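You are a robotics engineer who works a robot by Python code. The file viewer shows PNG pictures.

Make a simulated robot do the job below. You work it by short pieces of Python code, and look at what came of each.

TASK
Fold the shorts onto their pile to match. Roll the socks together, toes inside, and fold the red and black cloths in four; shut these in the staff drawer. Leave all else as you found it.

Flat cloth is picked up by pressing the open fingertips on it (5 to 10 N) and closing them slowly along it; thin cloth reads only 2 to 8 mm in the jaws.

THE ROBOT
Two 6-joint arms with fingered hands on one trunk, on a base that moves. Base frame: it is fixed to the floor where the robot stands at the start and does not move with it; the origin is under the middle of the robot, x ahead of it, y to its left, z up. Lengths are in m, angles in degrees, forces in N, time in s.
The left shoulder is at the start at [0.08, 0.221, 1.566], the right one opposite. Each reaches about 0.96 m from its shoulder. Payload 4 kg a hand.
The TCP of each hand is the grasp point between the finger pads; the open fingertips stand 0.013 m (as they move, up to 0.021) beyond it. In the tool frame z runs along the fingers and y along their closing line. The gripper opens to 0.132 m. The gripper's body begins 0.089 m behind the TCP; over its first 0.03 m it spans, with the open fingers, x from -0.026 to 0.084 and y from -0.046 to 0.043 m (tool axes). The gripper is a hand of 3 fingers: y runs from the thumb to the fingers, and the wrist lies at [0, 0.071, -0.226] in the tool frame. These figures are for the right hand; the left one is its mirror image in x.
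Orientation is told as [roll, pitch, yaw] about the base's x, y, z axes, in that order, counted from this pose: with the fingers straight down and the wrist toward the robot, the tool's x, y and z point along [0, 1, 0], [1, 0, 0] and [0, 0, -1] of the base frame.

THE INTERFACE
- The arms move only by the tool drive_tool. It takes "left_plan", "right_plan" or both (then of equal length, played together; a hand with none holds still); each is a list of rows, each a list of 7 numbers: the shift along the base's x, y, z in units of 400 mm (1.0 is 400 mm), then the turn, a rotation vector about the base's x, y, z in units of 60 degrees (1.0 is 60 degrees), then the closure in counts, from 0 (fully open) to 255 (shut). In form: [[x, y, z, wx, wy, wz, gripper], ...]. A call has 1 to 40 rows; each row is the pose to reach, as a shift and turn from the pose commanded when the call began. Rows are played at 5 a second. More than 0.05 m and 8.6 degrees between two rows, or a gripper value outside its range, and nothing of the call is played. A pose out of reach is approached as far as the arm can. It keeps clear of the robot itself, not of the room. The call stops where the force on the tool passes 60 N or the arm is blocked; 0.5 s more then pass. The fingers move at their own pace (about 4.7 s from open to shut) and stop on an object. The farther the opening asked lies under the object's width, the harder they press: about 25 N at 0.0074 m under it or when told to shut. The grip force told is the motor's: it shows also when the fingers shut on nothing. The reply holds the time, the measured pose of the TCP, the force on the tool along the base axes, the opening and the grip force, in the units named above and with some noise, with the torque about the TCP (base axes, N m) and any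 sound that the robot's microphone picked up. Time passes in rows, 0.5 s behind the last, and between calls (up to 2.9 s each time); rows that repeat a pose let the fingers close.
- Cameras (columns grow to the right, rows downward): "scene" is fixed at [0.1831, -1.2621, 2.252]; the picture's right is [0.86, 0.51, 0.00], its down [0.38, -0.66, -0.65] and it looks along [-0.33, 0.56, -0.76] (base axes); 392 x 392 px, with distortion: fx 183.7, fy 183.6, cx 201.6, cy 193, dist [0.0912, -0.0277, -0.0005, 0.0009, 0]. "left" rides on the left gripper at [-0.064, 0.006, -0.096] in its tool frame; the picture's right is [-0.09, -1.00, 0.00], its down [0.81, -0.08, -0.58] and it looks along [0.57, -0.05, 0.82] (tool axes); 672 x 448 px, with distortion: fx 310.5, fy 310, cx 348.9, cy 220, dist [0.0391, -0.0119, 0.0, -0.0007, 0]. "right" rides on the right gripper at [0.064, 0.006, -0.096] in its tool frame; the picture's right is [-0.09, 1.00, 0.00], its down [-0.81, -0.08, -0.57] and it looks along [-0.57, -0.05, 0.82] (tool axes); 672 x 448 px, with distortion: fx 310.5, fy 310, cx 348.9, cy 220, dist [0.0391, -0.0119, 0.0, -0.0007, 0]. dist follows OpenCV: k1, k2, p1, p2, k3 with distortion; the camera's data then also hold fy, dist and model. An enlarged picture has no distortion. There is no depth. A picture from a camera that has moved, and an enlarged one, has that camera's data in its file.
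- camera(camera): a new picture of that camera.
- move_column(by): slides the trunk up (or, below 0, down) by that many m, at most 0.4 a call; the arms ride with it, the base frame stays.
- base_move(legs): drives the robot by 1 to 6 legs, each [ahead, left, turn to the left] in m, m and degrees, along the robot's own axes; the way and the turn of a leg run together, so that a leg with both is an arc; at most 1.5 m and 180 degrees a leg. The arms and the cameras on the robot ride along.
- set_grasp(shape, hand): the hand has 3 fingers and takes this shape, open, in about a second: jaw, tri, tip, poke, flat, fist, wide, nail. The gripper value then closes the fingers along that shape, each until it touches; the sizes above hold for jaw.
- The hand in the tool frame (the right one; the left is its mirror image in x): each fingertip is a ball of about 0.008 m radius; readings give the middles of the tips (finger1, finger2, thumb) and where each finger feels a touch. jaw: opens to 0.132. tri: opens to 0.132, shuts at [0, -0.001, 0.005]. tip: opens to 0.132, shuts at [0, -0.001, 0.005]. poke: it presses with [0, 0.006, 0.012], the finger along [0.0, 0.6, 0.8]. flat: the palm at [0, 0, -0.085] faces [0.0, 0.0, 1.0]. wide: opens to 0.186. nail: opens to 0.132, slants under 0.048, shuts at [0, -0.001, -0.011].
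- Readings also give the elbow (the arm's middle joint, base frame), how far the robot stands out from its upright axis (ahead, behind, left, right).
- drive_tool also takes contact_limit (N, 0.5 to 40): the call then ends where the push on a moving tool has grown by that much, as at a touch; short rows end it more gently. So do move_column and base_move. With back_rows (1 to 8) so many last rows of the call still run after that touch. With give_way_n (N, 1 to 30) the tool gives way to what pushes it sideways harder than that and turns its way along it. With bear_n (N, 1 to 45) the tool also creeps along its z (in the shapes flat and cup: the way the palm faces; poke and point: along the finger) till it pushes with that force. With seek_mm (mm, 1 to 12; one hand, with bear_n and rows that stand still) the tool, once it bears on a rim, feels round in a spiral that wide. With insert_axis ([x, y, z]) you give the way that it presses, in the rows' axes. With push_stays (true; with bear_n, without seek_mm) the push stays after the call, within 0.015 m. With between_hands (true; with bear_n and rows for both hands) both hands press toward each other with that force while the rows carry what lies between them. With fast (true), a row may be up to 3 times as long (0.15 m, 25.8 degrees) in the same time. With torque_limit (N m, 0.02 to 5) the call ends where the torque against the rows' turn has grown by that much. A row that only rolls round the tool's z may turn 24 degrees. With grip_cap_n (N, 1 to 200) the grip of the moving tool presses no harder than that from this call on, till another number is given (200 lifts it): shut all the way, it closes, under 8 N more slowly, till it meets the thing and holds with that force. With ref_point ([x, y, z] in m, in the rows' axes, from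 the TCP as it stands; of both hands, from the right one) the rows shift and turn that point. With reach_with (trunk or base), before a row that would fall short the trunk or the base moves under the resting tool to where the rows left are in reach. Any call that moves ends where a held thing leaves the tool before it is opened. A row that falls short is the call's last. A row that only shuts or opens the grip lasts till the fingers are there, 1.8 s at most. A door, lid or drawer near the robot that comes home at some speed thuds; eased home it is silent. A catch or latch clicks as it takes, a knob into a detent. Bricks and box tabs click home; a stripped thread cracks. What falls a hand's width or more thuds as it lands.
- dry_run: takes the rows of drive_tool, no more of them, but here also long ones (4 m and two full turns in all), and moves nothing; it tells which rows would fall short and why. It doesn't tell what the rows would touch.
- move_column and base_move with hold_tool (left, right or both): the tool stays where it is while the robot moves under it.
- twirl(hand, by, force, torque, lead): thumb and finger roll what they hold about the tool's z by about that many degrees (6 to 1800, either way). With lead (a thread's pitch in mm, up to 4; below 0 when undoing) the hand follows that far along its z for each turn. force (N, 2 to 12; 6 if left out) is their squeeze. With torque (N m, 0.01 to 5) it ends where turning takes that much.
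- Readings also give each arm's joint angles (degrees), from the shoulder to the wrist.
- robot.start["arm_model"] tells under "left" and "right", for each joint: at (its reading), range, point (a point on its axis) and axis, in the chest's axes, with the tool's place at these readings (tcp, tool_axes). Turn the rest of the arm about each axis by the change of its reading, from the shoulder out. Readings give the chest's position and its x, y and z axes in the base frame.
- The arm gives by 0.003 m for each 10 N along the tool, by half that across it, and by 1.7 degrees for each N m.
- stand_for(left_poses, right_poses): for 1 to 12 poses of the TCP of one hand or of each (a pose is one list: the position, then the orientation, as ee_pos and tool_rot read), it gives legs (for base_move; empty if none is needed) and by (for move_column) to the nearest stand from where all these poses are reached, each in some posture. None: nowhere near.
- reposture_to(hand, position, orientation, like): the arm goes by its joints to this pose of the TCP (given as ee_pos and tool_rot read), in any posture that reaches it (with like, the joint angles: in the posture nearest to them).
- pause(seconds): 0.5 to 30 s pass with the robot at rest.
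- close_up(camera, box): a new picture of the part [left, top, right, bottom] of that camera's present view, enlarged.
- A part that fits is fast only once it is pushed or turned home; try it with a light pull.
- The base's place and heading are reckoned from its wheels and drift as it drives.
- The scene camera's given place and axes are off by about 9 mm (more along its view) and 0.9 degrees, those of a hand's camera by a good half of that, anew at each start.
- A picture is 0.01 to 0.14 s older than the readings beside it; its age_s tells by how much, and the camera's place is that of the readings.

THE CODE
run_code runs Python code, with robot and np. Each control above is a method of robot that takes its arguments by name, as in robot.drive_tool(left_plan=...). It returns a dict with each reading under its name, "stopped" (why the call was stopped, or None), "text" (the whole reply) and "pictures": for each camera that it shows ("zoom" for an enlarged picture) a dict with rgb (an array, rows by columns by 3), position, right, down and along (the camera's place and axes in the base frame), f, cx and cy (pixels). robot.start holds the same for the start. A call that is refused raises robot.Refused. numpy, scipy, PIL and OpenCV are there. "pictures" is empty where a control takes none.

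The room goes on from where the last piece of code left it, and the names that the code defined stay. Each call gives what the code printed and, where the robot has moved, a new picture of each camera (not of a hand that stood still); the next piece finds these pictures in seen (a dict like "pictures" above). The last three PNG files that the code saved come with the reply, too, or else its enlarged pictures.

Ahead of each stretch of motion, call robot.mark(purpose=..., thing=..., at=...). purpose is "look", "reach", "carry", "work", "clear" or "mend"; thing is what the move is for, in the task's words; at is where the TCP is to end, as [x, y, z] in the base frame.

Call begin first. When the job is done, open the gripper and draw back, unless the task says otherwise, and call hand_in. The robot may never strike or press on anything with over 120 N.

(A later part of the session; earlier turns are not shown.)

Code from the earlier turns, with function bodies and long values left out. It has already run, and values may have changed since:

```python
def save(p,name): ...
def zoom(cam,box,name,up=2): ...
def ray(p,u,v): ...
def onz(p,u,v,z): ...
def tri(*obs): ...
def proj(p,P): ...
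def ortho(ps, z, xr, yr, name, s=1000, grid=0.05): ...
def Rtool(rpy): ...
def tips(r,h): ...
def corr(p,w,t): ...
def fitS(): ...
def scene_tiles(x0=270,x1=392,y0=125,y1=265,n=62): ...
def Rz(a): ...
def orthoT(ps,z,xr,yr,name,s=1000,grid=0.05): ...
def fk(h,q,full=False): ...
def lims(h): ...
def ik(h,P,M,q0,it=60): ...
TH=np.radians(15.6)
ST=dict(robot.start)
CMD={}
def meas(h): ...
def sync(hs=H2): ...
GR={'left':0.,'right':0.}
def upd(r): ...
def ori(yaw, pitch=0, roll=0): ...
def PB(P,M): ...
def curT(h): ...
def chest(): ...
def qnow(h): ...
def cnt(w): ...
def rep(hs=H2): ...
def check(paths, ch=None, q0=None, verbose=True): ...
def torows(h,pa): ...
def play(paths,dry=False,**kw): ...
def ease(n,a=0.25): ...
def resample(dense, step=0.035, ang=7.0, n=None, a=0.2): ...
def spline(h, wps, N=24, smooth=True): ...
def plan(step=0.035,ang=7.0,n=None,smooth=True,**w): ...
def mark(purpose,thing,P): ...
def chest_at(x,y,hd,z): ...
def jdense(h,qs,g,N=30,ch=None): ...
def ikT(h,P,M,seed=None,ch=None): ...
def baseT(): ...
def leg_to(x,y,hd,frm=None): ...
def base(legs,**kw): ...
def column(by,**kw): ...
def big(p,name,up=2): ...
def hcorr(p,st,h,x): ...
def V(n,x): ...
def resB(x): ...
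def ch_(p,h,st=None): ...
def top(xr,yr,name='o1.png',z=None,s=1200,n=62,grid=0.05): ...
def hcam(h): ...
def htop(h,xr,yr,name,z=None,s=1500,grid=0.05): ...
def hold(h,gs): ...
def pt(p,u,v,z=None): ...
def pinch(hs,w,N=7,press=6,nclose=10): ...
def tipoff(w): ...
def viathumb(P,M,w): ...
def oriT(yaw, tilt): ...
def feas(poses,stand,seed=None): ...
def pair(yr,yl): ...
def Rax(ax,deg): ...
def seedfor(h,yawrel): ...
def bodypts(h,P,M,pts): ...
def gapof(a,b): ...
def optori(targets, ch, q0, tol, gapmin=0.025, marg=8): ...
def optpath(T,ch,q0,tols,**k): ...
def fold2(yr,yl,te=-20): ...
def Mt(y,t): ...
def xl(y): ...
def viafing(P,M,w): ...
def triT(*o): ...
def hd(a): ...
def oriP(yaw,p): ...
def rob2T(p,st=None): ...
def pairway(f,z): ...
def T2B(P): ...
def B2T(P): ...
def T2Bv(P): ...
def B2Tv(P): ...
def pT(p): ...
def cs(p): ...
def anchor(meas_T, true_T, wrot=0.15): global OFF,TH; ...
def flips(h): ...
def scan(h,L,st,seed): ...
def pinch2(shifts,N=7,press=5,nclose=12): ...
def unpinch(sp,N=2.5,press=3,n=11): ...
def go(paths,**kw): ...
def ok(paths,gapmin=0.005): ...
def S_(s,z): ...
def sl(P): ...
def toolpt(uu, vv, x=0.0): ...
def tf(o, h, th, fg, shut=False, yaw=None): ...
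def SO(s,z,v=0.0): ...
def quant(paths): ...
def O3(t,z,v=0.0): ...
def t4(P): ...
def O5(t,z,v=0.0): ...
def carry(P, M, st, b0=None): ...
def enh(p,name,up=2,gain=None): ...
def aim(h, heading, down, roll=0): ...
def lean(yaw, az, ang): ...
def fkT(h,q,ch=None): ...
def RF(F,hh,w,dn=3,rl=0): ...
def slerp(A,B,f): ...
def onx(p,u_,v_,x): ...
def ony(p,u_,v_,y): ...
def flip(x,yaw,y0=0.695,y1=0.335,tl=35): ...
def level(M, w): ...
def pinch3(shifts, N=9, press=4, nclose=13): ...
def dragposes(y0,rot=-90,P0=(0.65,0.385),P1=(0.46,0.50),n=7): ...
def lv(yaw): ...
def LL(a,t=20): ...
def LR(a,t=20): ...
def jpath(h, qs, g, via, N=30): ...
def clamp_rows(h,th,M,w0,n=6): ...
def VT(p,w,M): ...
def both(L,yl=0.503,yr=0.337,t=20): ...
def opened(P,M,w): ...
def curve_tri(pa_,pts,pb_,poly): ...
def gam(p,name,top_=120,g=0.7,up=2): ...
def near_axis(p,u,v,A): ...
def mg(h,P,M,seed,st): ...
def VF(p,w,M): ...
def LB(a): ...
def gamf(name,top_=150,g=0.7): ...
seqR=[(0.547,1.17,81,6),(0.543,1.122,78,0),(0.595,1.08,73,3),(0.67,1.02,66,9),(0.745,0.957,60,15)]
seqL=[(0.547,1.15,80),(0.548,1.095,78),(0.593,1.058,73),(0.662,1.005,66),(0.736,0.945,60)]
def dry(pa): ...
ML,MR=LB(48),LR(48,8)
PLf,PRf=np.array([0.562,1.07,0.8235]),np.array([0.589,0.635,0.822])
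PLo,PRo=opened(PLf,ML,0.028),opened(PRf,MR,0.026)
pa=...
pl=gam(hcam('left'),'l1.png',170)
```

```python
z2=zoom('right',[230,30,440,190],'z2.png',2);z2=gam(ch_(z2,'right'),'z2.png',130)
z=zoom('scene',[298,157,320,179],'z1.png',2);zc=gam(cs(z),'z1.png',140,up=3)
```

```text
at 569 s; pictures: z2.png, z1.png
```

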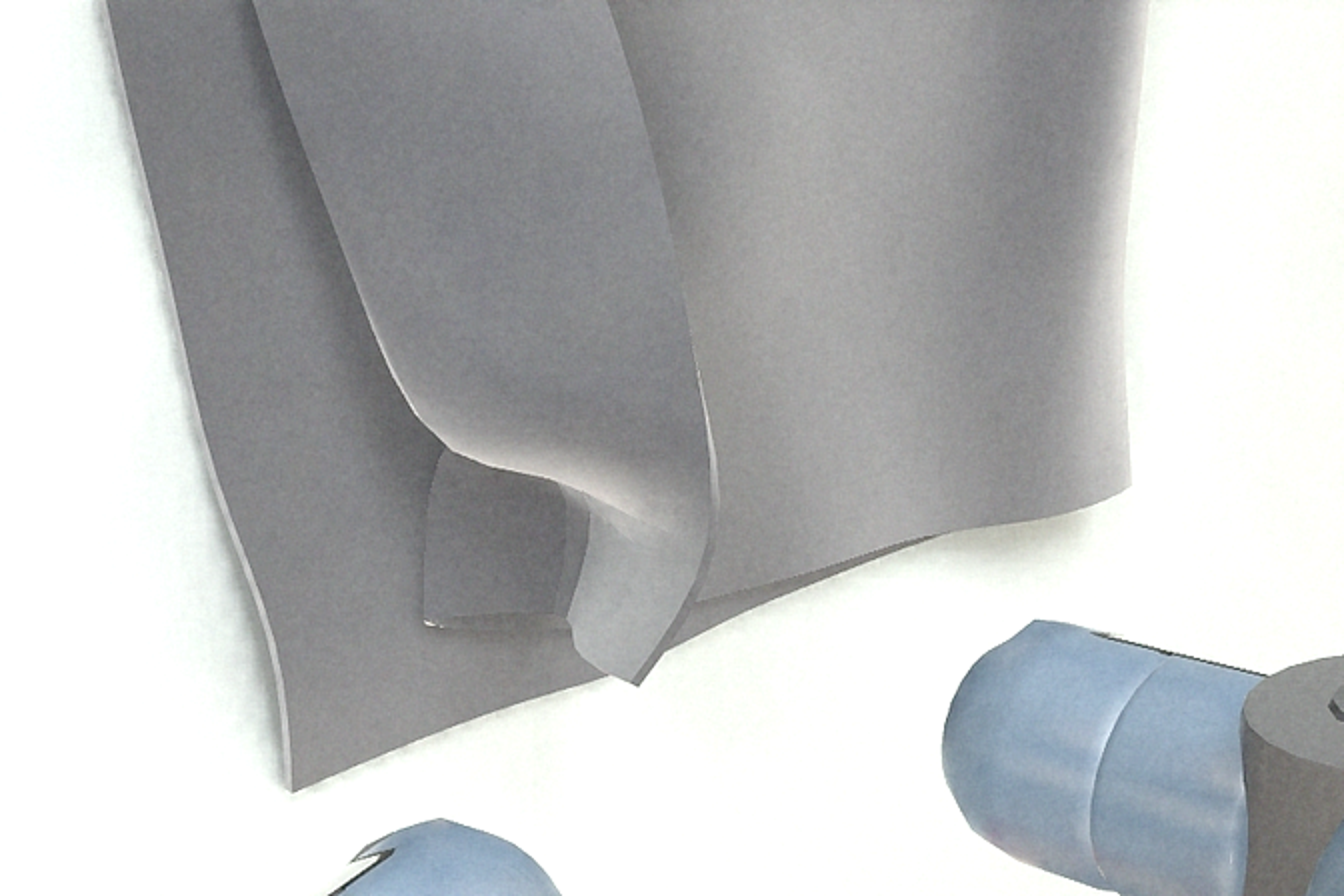

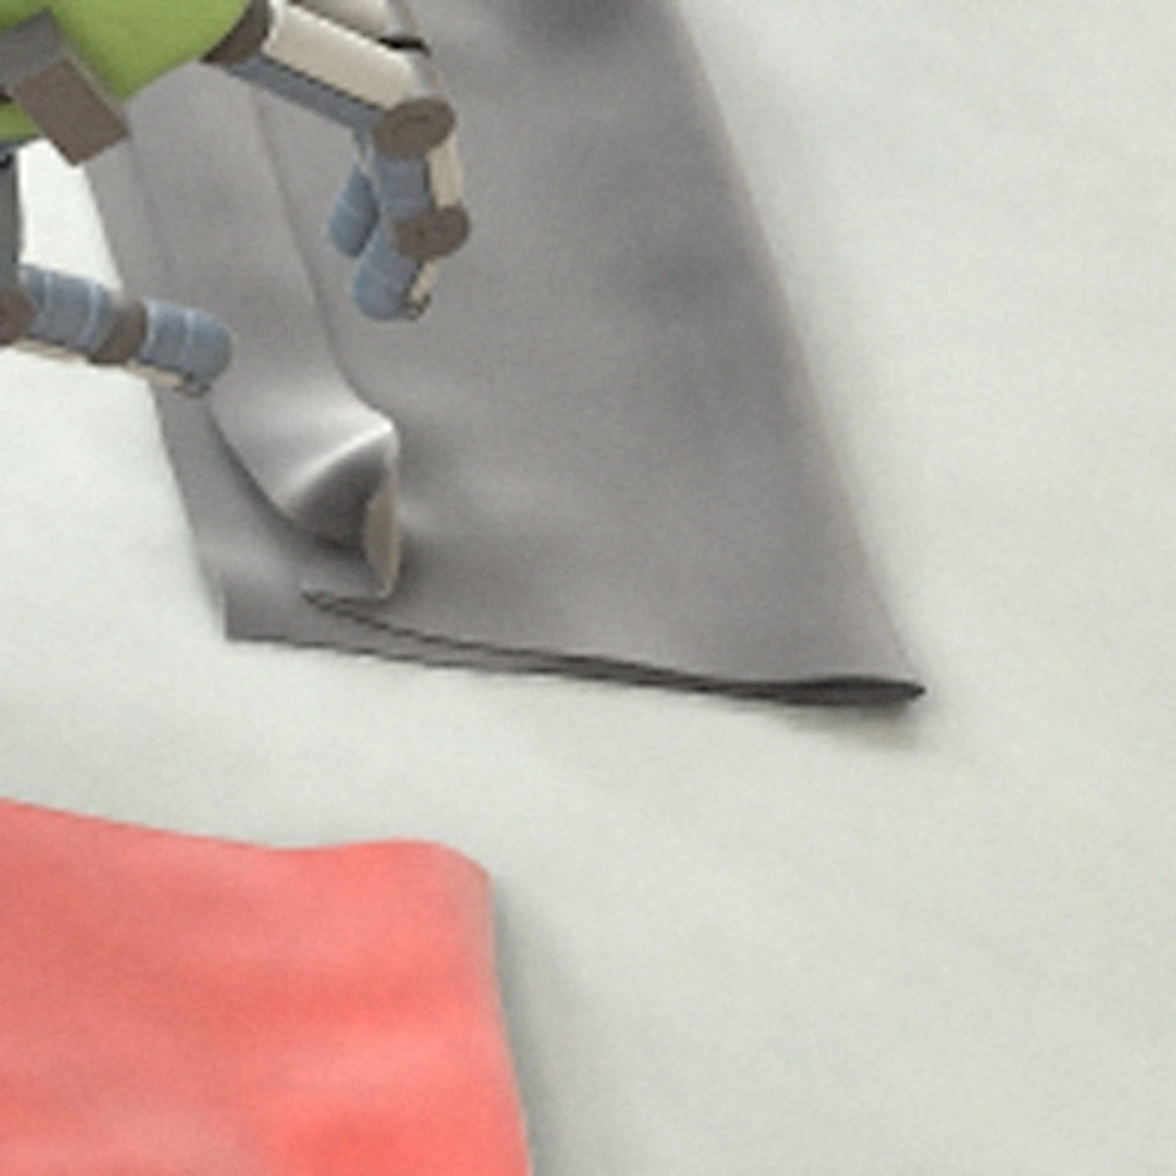

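```python
print('C',triT((z2,292,792),(zc,228,637)),'crease end',triT((z2,425,624),(zc,303,597)),'fold end',triT((z2,1130,487),(zc,924,690)))
print('tip',triT((z2,638,685),(zc,393,462)),triT((z2,638,685),(zc,385,595)),'base',triT((z2,570,620),(zc,383,597)))
print('hem');curve_tri(z2,[(715,520),(700,375),(660,180),(610,5)],zc,[(398,470),(395,425),(355,395),(330,340),(300,240),(260,110)])
print('crease',[pt(z2,u,v,0.808) for u,v in [(440,445),(380,345),(255,3)]],'bottom hem',[pt(z2,u,v,0.803) for u,v in [(200,420),(105,3)]])
print('left end: top hem',[pt(pl,u,v,0.806) for u,v in [(667,3),(765,207)]],'A tip',pt(pl,836,193,0.815),'B',pt(pl,972,362,0.803),'bottom hem',pt(pl,770,3,0.803),'fold',[pt(pl,u,v,0.808) for u,v in [(408,3),(520,200),(695,498)]])
```

```text
C (array([0.5699, 0.6149, 0.8034]), [0.002, 0.002]) crease end (array([0.5874, 0.6304, 0.8064]), [0.0019, 0.0019]) fold end (array([0.7261, 0.6258, 0.8105]), [0.0013, 0.0013])
tip (array([0.589 , 0.632 , 0.8446]), [0.0062, 0.0062]) (array([0.6033, 0.622 , 0.8192]), [0.0012, 0.0012]) base (array([0.6038, 0.6285, 0.8115]), [0.0016, 0.0016])
hem
(715, 520) (array([0.5995, 0.6441, 0.8378]), [0.0007, 0.0007])
(700, 375) (array([0.6042, 0.6565, 0.8306]), [0.0, 0.0])
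(660, 180) (array([0.6106, 0.6736, 0.819 ]), [0.0, 0.0])
(610, 5) (array([0.6182, 0.6896, 0.8045]), [0.0, 0.0])
crease [array([0.588 , 0.6492, 0.808 ]), array([0.5816, 0.6596, 0.808 ]), array([0.5717, 0.6886, 0.808 ])] bottom hem [array([0.5632, 0.6541, 0.803 ]), array([0.56  , 0.6885, 0.803 ])]
left end: top hem [array([0.5677, 0.9603, 0.806 ]), array([0.5645, 1.0329, 0.806 ])] A tip [0.5328 1.0466 0.815 ] B [0.524  1.1032 0.803 ] bottom hem [0.5361 0.9877 0.803 ] fold [array([0.7229, 0.8261, 0.808 ]), array([0.7014, 0.9483, 0.808 ]), array([0.6673, 1.1159, 0.808 ])]
at 569 s; pictures: none, as the robot has not moved
```

```python
mark('mend','black cloth',[0.598,0.643,0.823])
M=LR(42,8)
pa=quant(plan(right=[VT([0.568,0.639,0.842],0.036,M),VT([0.589,0.642,0.8175],0.036,M)],step=0.011))
check(pa);go(pa);rep(['right']);print(B2T(tips(ST,'right')).round(4))
pr=gam(hcam('right'),'r1.png',170)
```

```text
right n 9 maxerr 0.0001 bad [] margin [105.  57.  55. 163.  37. 164.] maxdq 3 wall 0.634 low 0.822 qend [ -2.   4.  72.   0. -73.  -6.]
t 570.9 stopped: None base [-0.1658, 0.8331, 15.5] chest z 1.5495
  right T [0.6053 0.6442 0.838 ] rot [-0.1, -42.0, 23.4] F [0.5, 0.1, 0.6] open 0.0362 gf 0.0 q [ -1.5   2.8  72.5   0.2 -73.2  -6.2]
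[[0.6263 0.6586 0.8524]
 [0.6295 0.6356 0.8515]
 [0.5885 0.6416 0.8172]]
at 571 s; pictures: scene, right, r1.png
```

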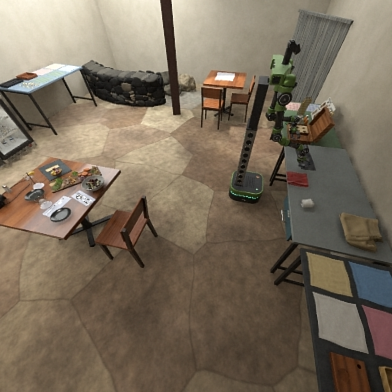

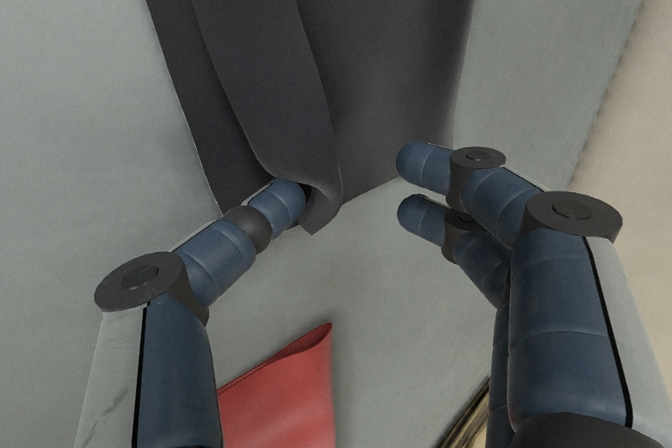

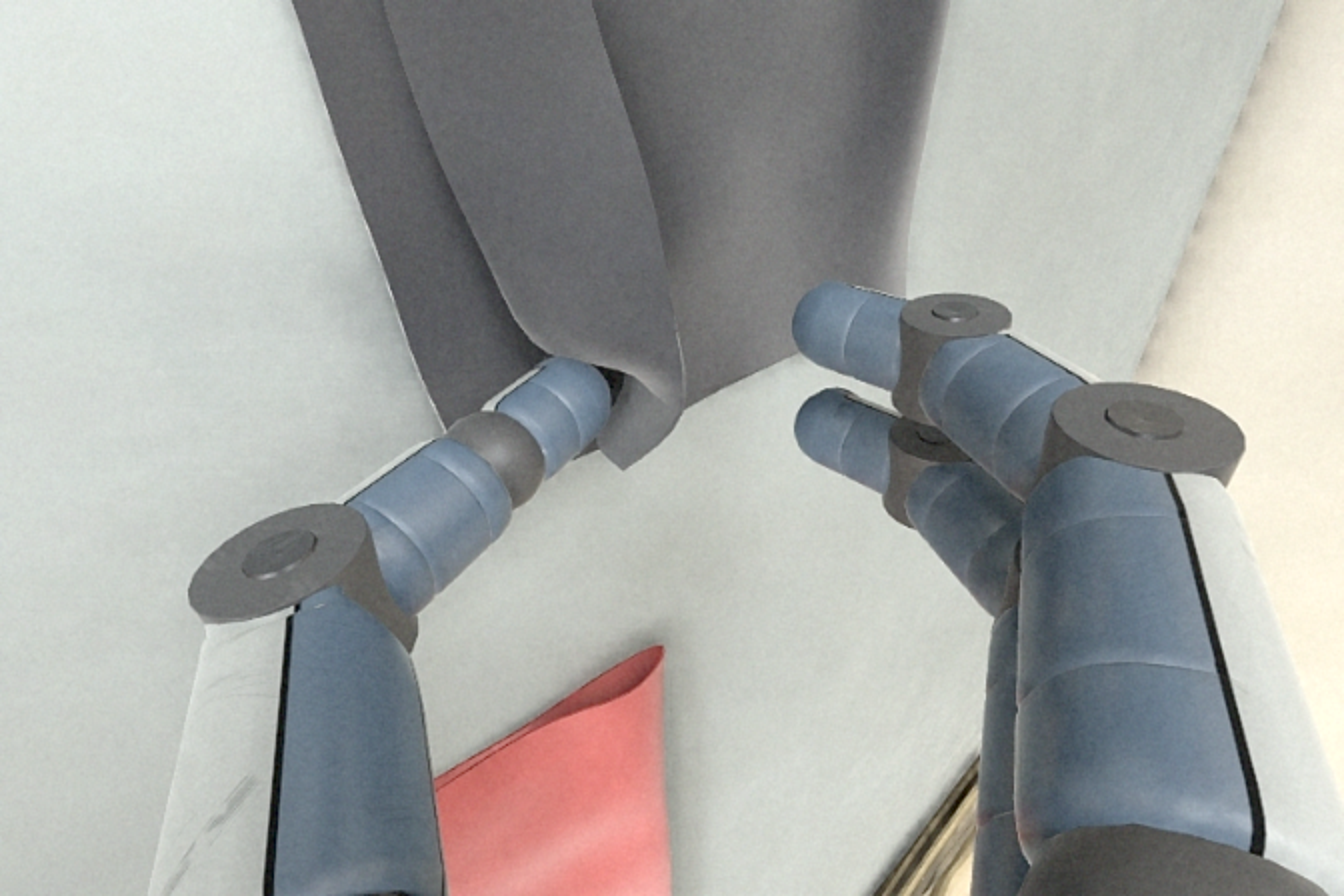

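```python
rows=[]
for f in np.linspace(0,1,7)[1:]:
    w_=0.036*(1-f);rows.append((T2B(viathumb(np.array([0.589,0.642,0.8175])+min(1,f*2)*np.array([0.005,0,0.0]),M,w_)),Rz(TH)@M,cnt(w_)))
r=go({'right':rows+[rows[-1]]*2});rep(['right'])
pr=gam(hcam('right'),'r0.png',170)
mark('mend','black cloth',[0.72,0.65,0.955])
pa=plan(right=[([0.612,0.643,0.865],LR(45,8),None),([0.66,0.648,0.925],LR(52,10),None),([0.72,0.652,0.95],LR(58,12),None)],step=0.018)
check(pa);go(pa);rep(['right'])
pr=gam(hcam('right'),'r1.png',170);z=zoom('scene',[296,140,336,180],'z1.png',2);zc=gam(cs(z),'z1.png',140,up=3)
```

```text
t 573.0 stopped: None base [-0.1659, 0.8331, 15.5] chest z 1.5495
  right T [0.597  0.6421 0.8263] rot [-0.1, -42.0, 23.4] F [1.1, 0.2, 1.2] open 0.0 gf 25.1 q [ -1.2   2.3  71.    0.2 -71.2  -6.4]
right n 13 maxerr 0.0001 bad [] margin [106.  67.  64. 160.  40. 159.] maxdq 3 wall 0.736 low 0.816 qend [  0.  10.  77.   4. -69. -13.]
t 576.1 stopped: None base [-0.1658, 0.8331, 15.5] chest z 1.5495
  right T [0.7194 0.652  0.9492] rot [0.3, -57.6, 27.0] F [0.6, 0.2, 0.4] open 0.0 gf 25.0 q [  0.1   9.6  77.5   3.9 -69.7 -12.5]
at 577 s; pictures: scene, right, r0.png, r1.png, z1.png
```

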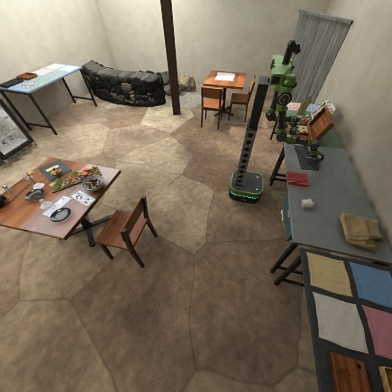

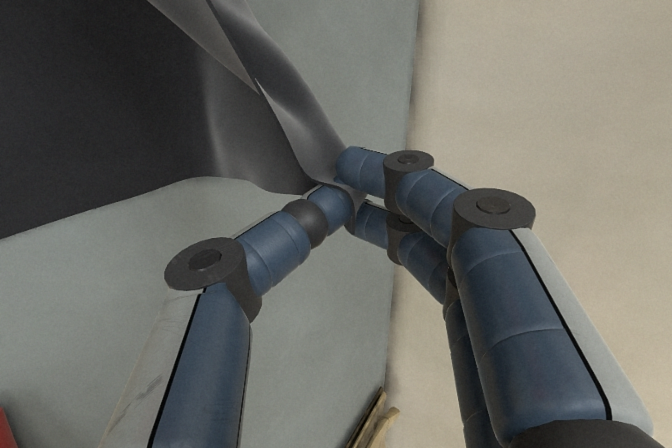

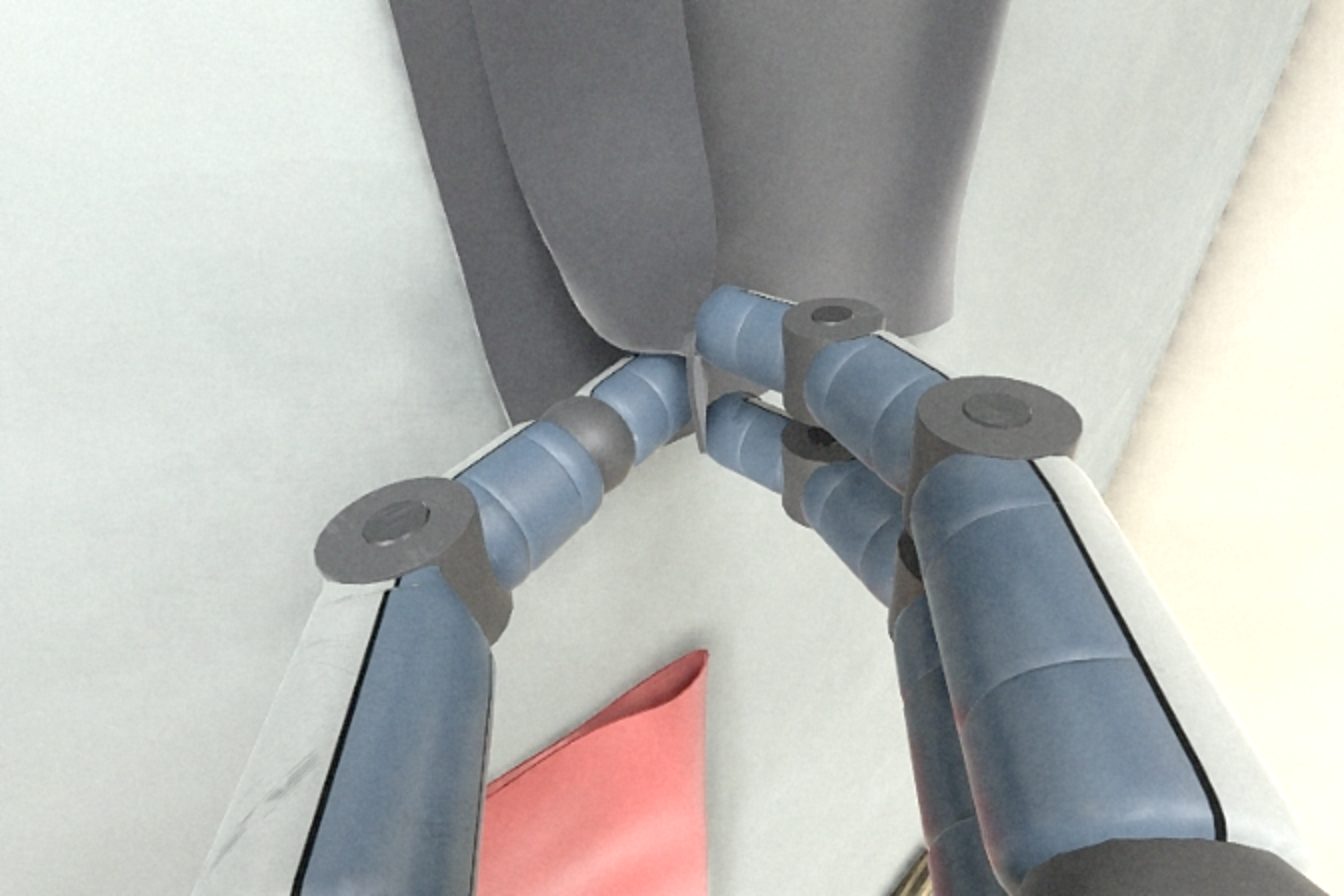

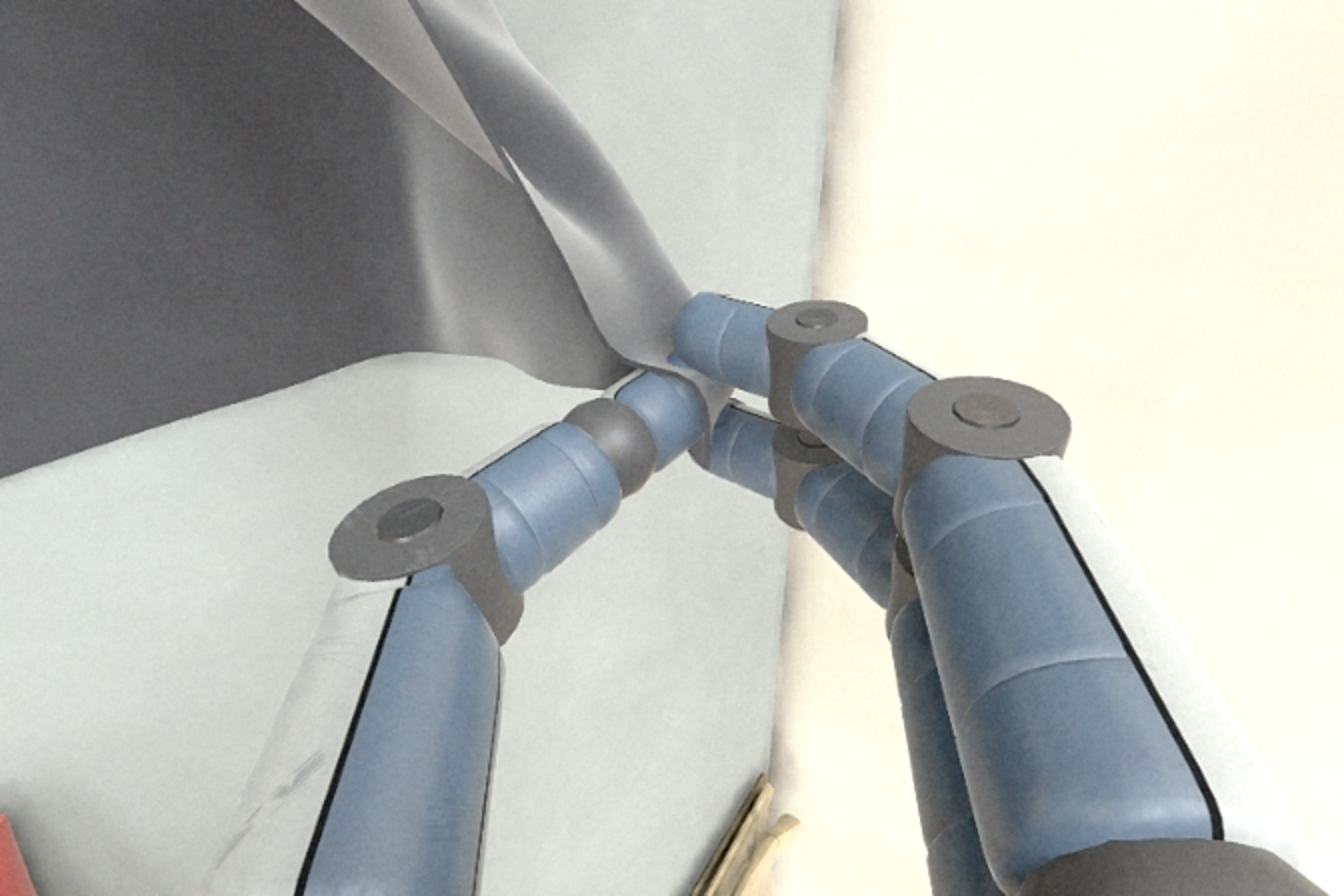

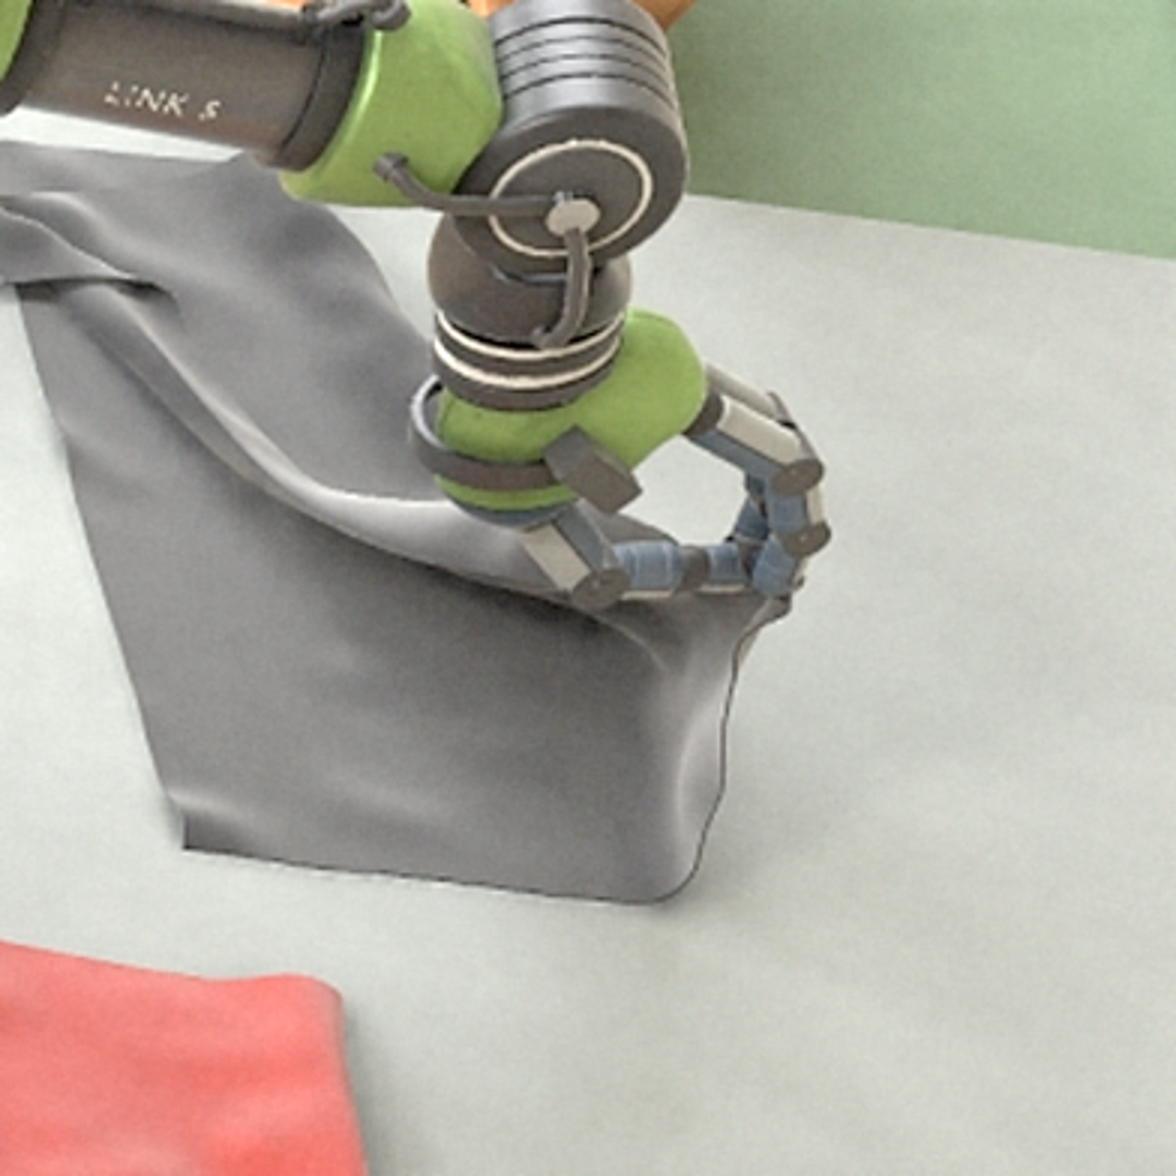

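```python
mark('work','black cloth',[0.583,0.626,0.826])
pa=plan(right=[([0.77,0.648,0.922],LR(56,10),None),([0.745,0.638,0.872],LR(52,8),None),([0.665,0.63,0.842],LR(49,8),None),([0.586,0.626,0.8265],LR(47,8),None)],step=0.018)
check(pa);go(pa);rep(['right'])
pr=gam(hcam('right'),'r1.png',170);ps=top((0.46,0.86),(0.52,1.16),'o1.png',s=1600,grid=0.02);gamf('o1.png',170)
```

```text
right n 19 maxerr 0.0000 bad [] margin [105.  65.  47. 160.  46. 160.] maxdq 6 wall 0.785 low 0.804 qend [  2.  -1.  73.   1. -65. -10.]
t 581.2 stopped: None base [-0.1659, 0.8331, 15.5] chest z 1.5495
  right T [0.586  0.6258 0.8262] rot [0.1, -46.8, 23.4] F [1.8, 0.6, 0.1] open 0.0 gf 25.2 q [  1.9  -1.6  73.8   1.3 -65.4 -10. ]
at 581 s; pictures: scene, right, r1.png, o1.png
```

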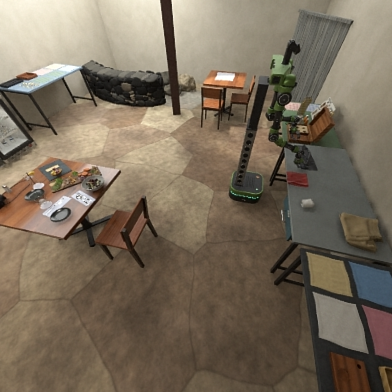

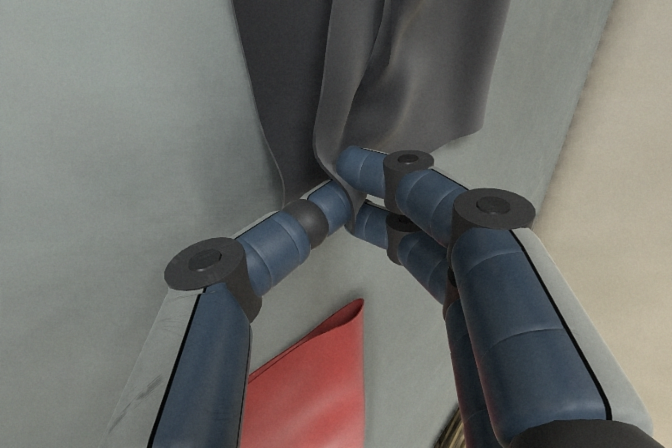

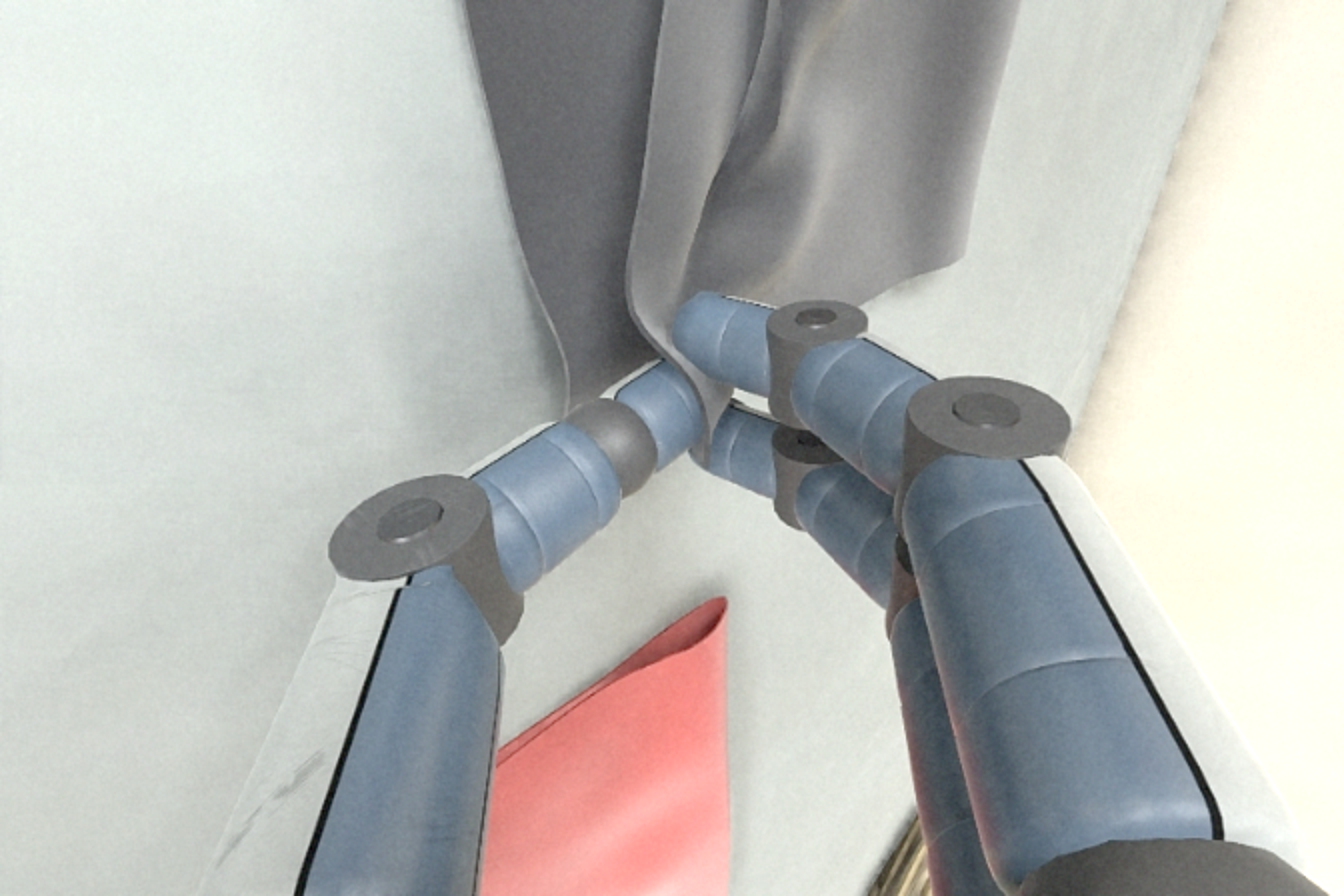

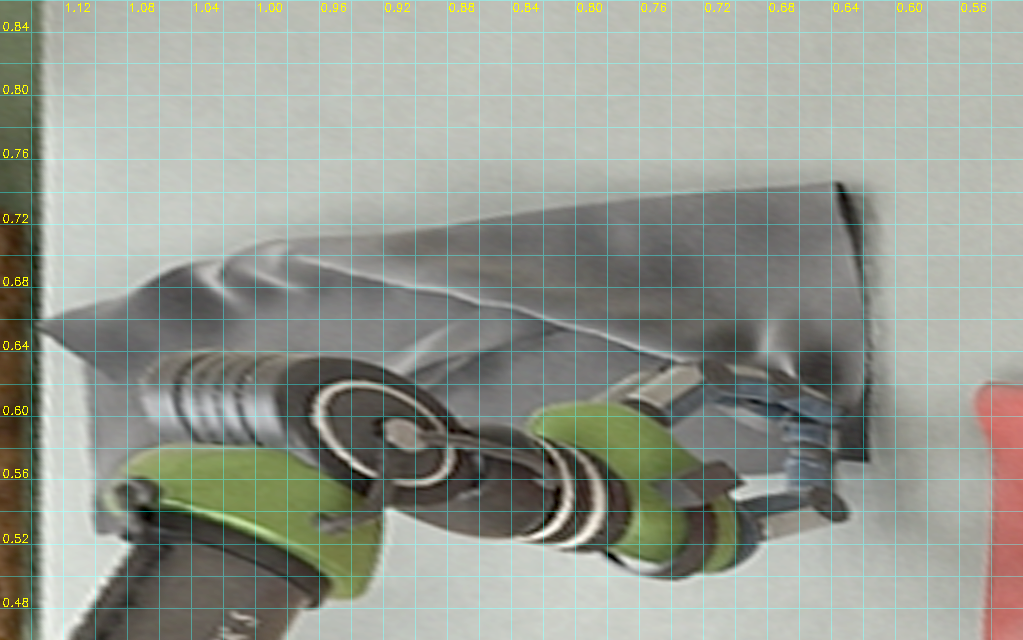

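```python
MR=LR(47,8);PRf=np.array([0.579,0.625,0.8215])
go(plan(right=[(PRf,MR,None)],n=2))
mark('clear','black cloth',[0.54,0.63,0.88])
PRo=opened(PRf,MR,0.026)
go(quant(plan(right=[(PRo,MR,cnt(0.026))],n=5)))
pa=plan(right=[(PRo+[-0.024,-0.003,0.001],MR,None),(PRo+[-0.04,0.0,0.05],MR,None)],step=0.015)
go(pa);column(-0.09,hold_tool='both');rep(['left','right'])
pr=gam(hcam('right'),'r1.png',170);ps=top((0.46,0.86),(0.52,1.16),'o1.png',s=1600,grid=0.02);gamf('o1.png',170)
```

```text
t 587.8 stopped: None base [-0.1658, 0.8331, 15.5] chest z 1.4592
  left T [0.5201 1.0921 0.8968] rot [0.2, -48.1, -29.7] F [1.6, -1.8, 0.6] open 0.0269 gf 0.0 q [ 20.5  -8.1 107.4   7.4 -95.8 -64.9]
  right T [0.5496 0.6261 0.8838] rot [0.0, -46.8, 23.4] F [1.4, 0.3, 0.6] open 0.026 gf 0.1 q [  2.  -11.7 109.    1.2 -90.5  -9.6]
at 588 s; pictures: scene, right, r1.png, o1.png
```

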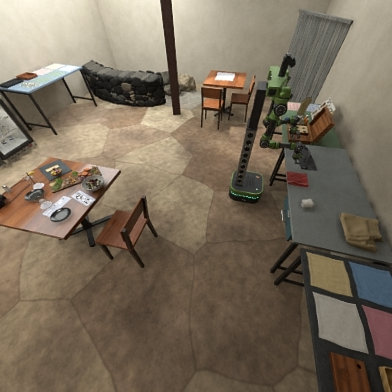

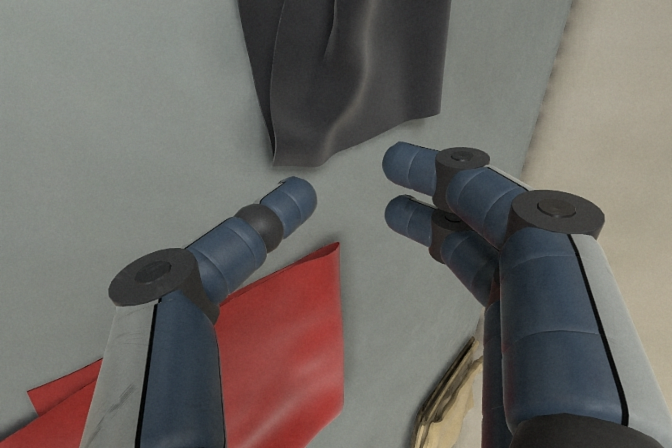

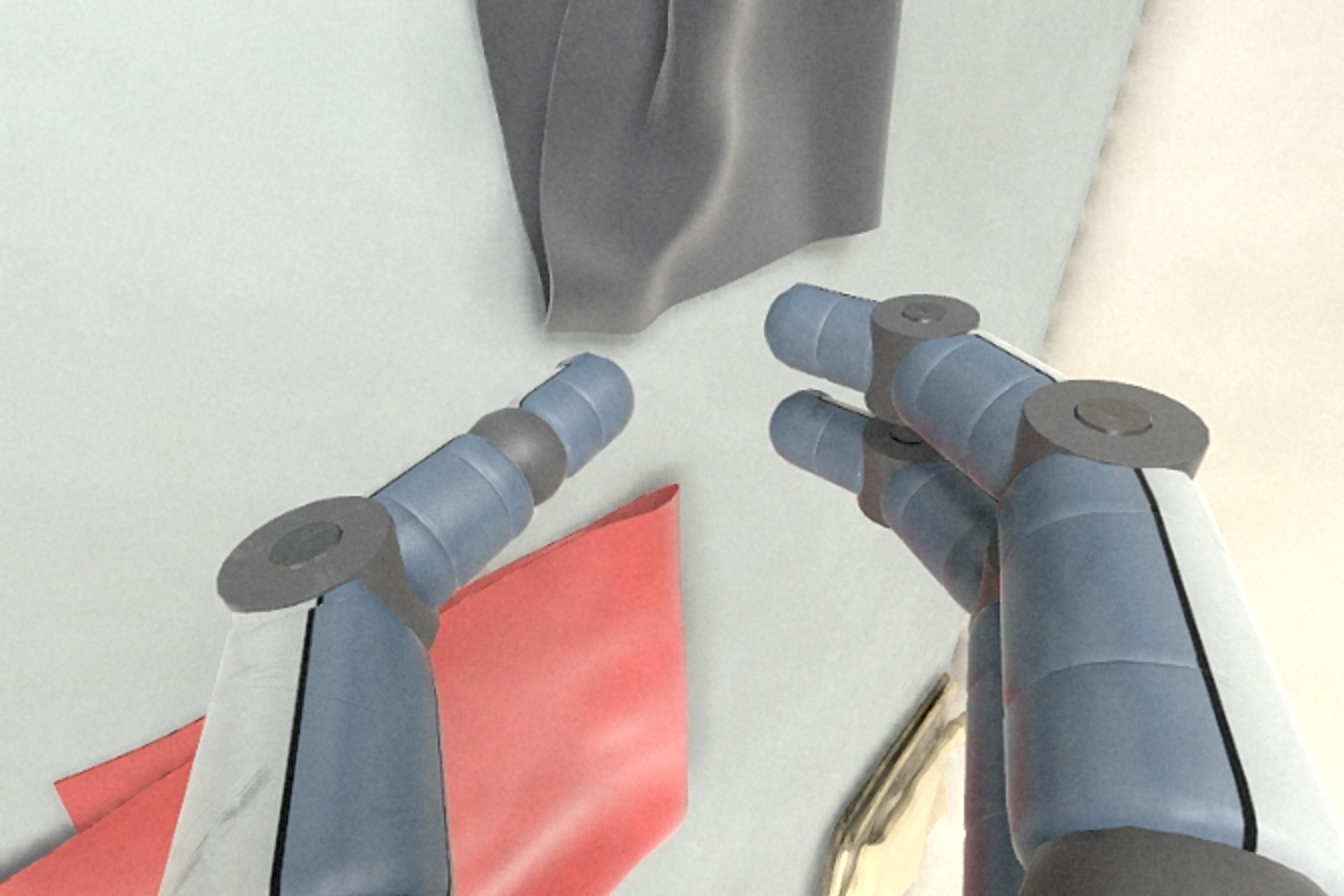

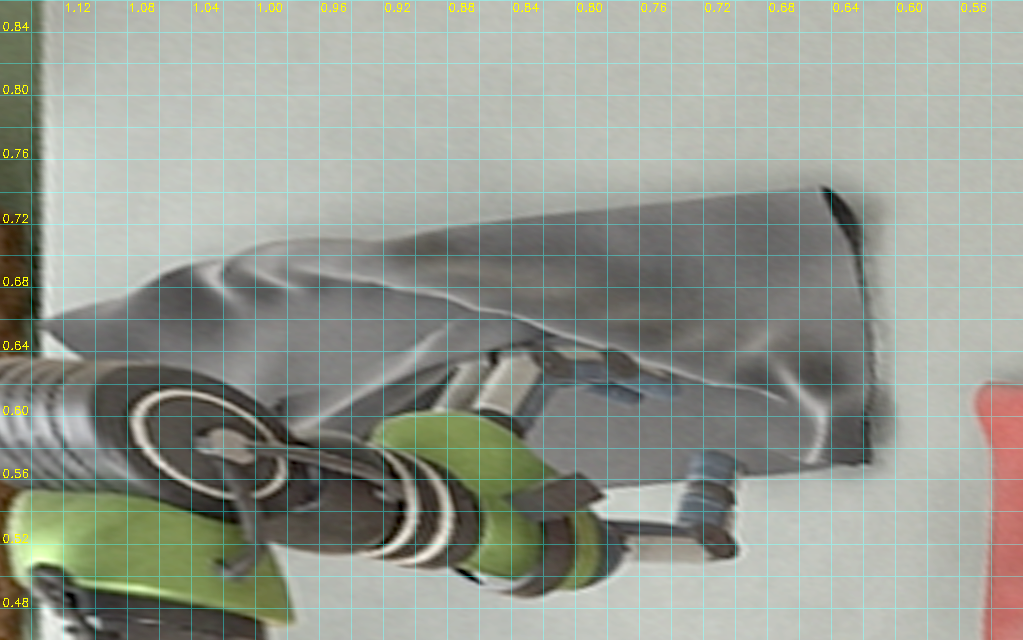

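```python
w=0.124
P0=np.array([0.645,0.722,0.826])
mark('reach','black cloth',P0)
pa=quant(plan(right=[([0.592,0.67,0.878],lean(-32,0,28),cnt(0.075)),([0.635,0.712,0.853],lean(-47,0,8),cnt(0.115)),(P0,lv(-46),cnt(w))],step=0.018,ang=5.5))
check(pa);assert dry(pa);go(pa);rep(['right']);print(B2T(tips(ST,'right')).round(4))
gam(hcam('right'),'r0.png',170)
```

```text
right n 17 maxerr 0.0001 bad [] margin [102.  55.  38. 133.   8. 119.] maxdq 10 wall 0.753 low 0.849 qend [  -5.   35.   40.   30. -101.   50.]
t 591.7 stopped: None base [-0.1659, 0.8331, 15.5] chest z 1.4592
  right T [0.6458 0.7223 0.8257] rot [0.0, -0.5, -30.6] F [0.6, 0.3, 0.1] open 0.126 gf 0.1 q [  -5.2   34.2   42.2   30.6 -101.7   50.9]
[[0.7032 0.6799 0.82  ]
 [0.6863 0.6635 0.8206]
 [0.5968 0.7731 0.8206]]
at 592 s; pictures: scene, right, r0.png
```

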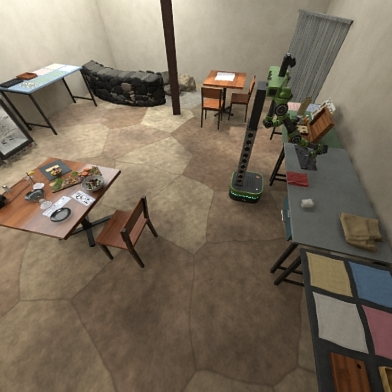

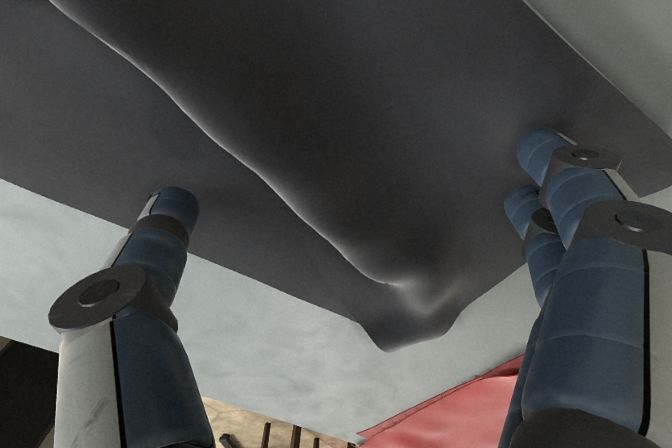

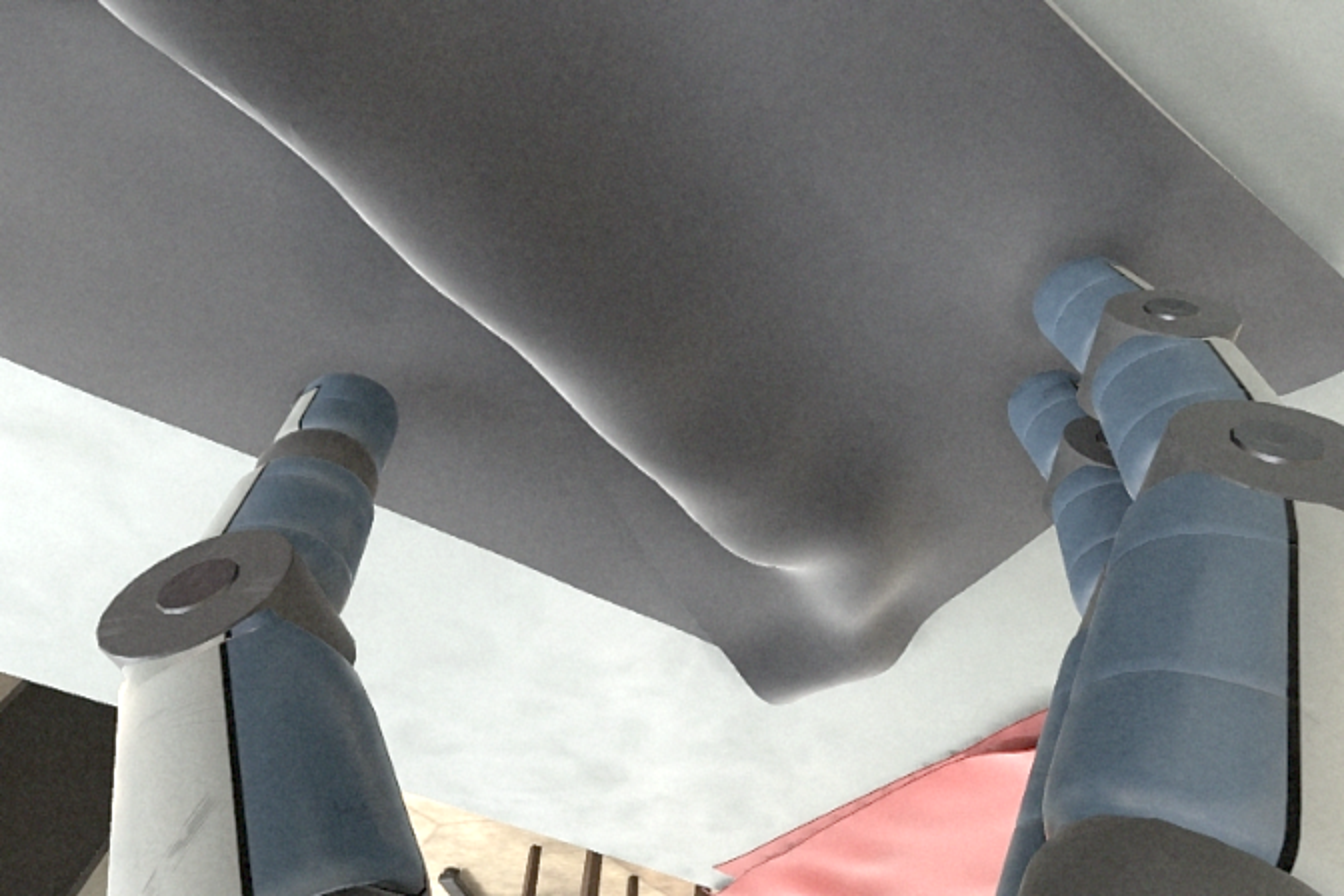

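```python
mark('work','black cloth',[0.518,0.82,0.815])
g=GR['right'];z0=0.8175
rows=[(T2B([0.6458,0.7223,z0]),CMD['right'][1],g)]*4
for f in ease(20,0.2):
    rows.append((T2B([0.6458+(0.518-0.6458)*np.sin(f*np.pi/2),0.7223+(0.82-0.7223)*(1-np.cos(f*np.pi/2)),z0]),Rz(TH)@lv(-46-82*f),g))
check({'right':rows});ok({'right':rows});assert dry({'right':rows})
r=play({'right':rows},bear_n=7);rep(['right']);print(B2T(tips(ST,'right')).round(4))
gam(hcam('right'),'r0.png',170)
ps=top((0.34,0.86),(0.52,1.16),'o1.png',s=1500,grid=0.02);gamf('o1.png',170)
```

```text
right n 24 maxerr 0.0000 bad [] margin [ 84.  66.  35. 124.  15.  28.] maxdq 6 wall 0.754 low 0.841 qend [-23.  -0.  90.  22. -56. 144.]
t 597.0 stopped: None base [-0.1659, 0.8331, 15.5] chest z 1.4592
  right T [0.5194 0.82   0.8136] rot [0.1, -0.2, -112.4] F [1.0, -2.0, 7.8] open 0.1208 gf 0.6 q [-22.5  -0.4  89.4  22.5 -55.  143.3]
[[0.4864 0.7585 0.8083]
 [0.4668 0.773  0.8087]
 [0.5619 0.8746 0.8095]]
at 597 s; pictures: scene, right, r0.png, o1.png
```

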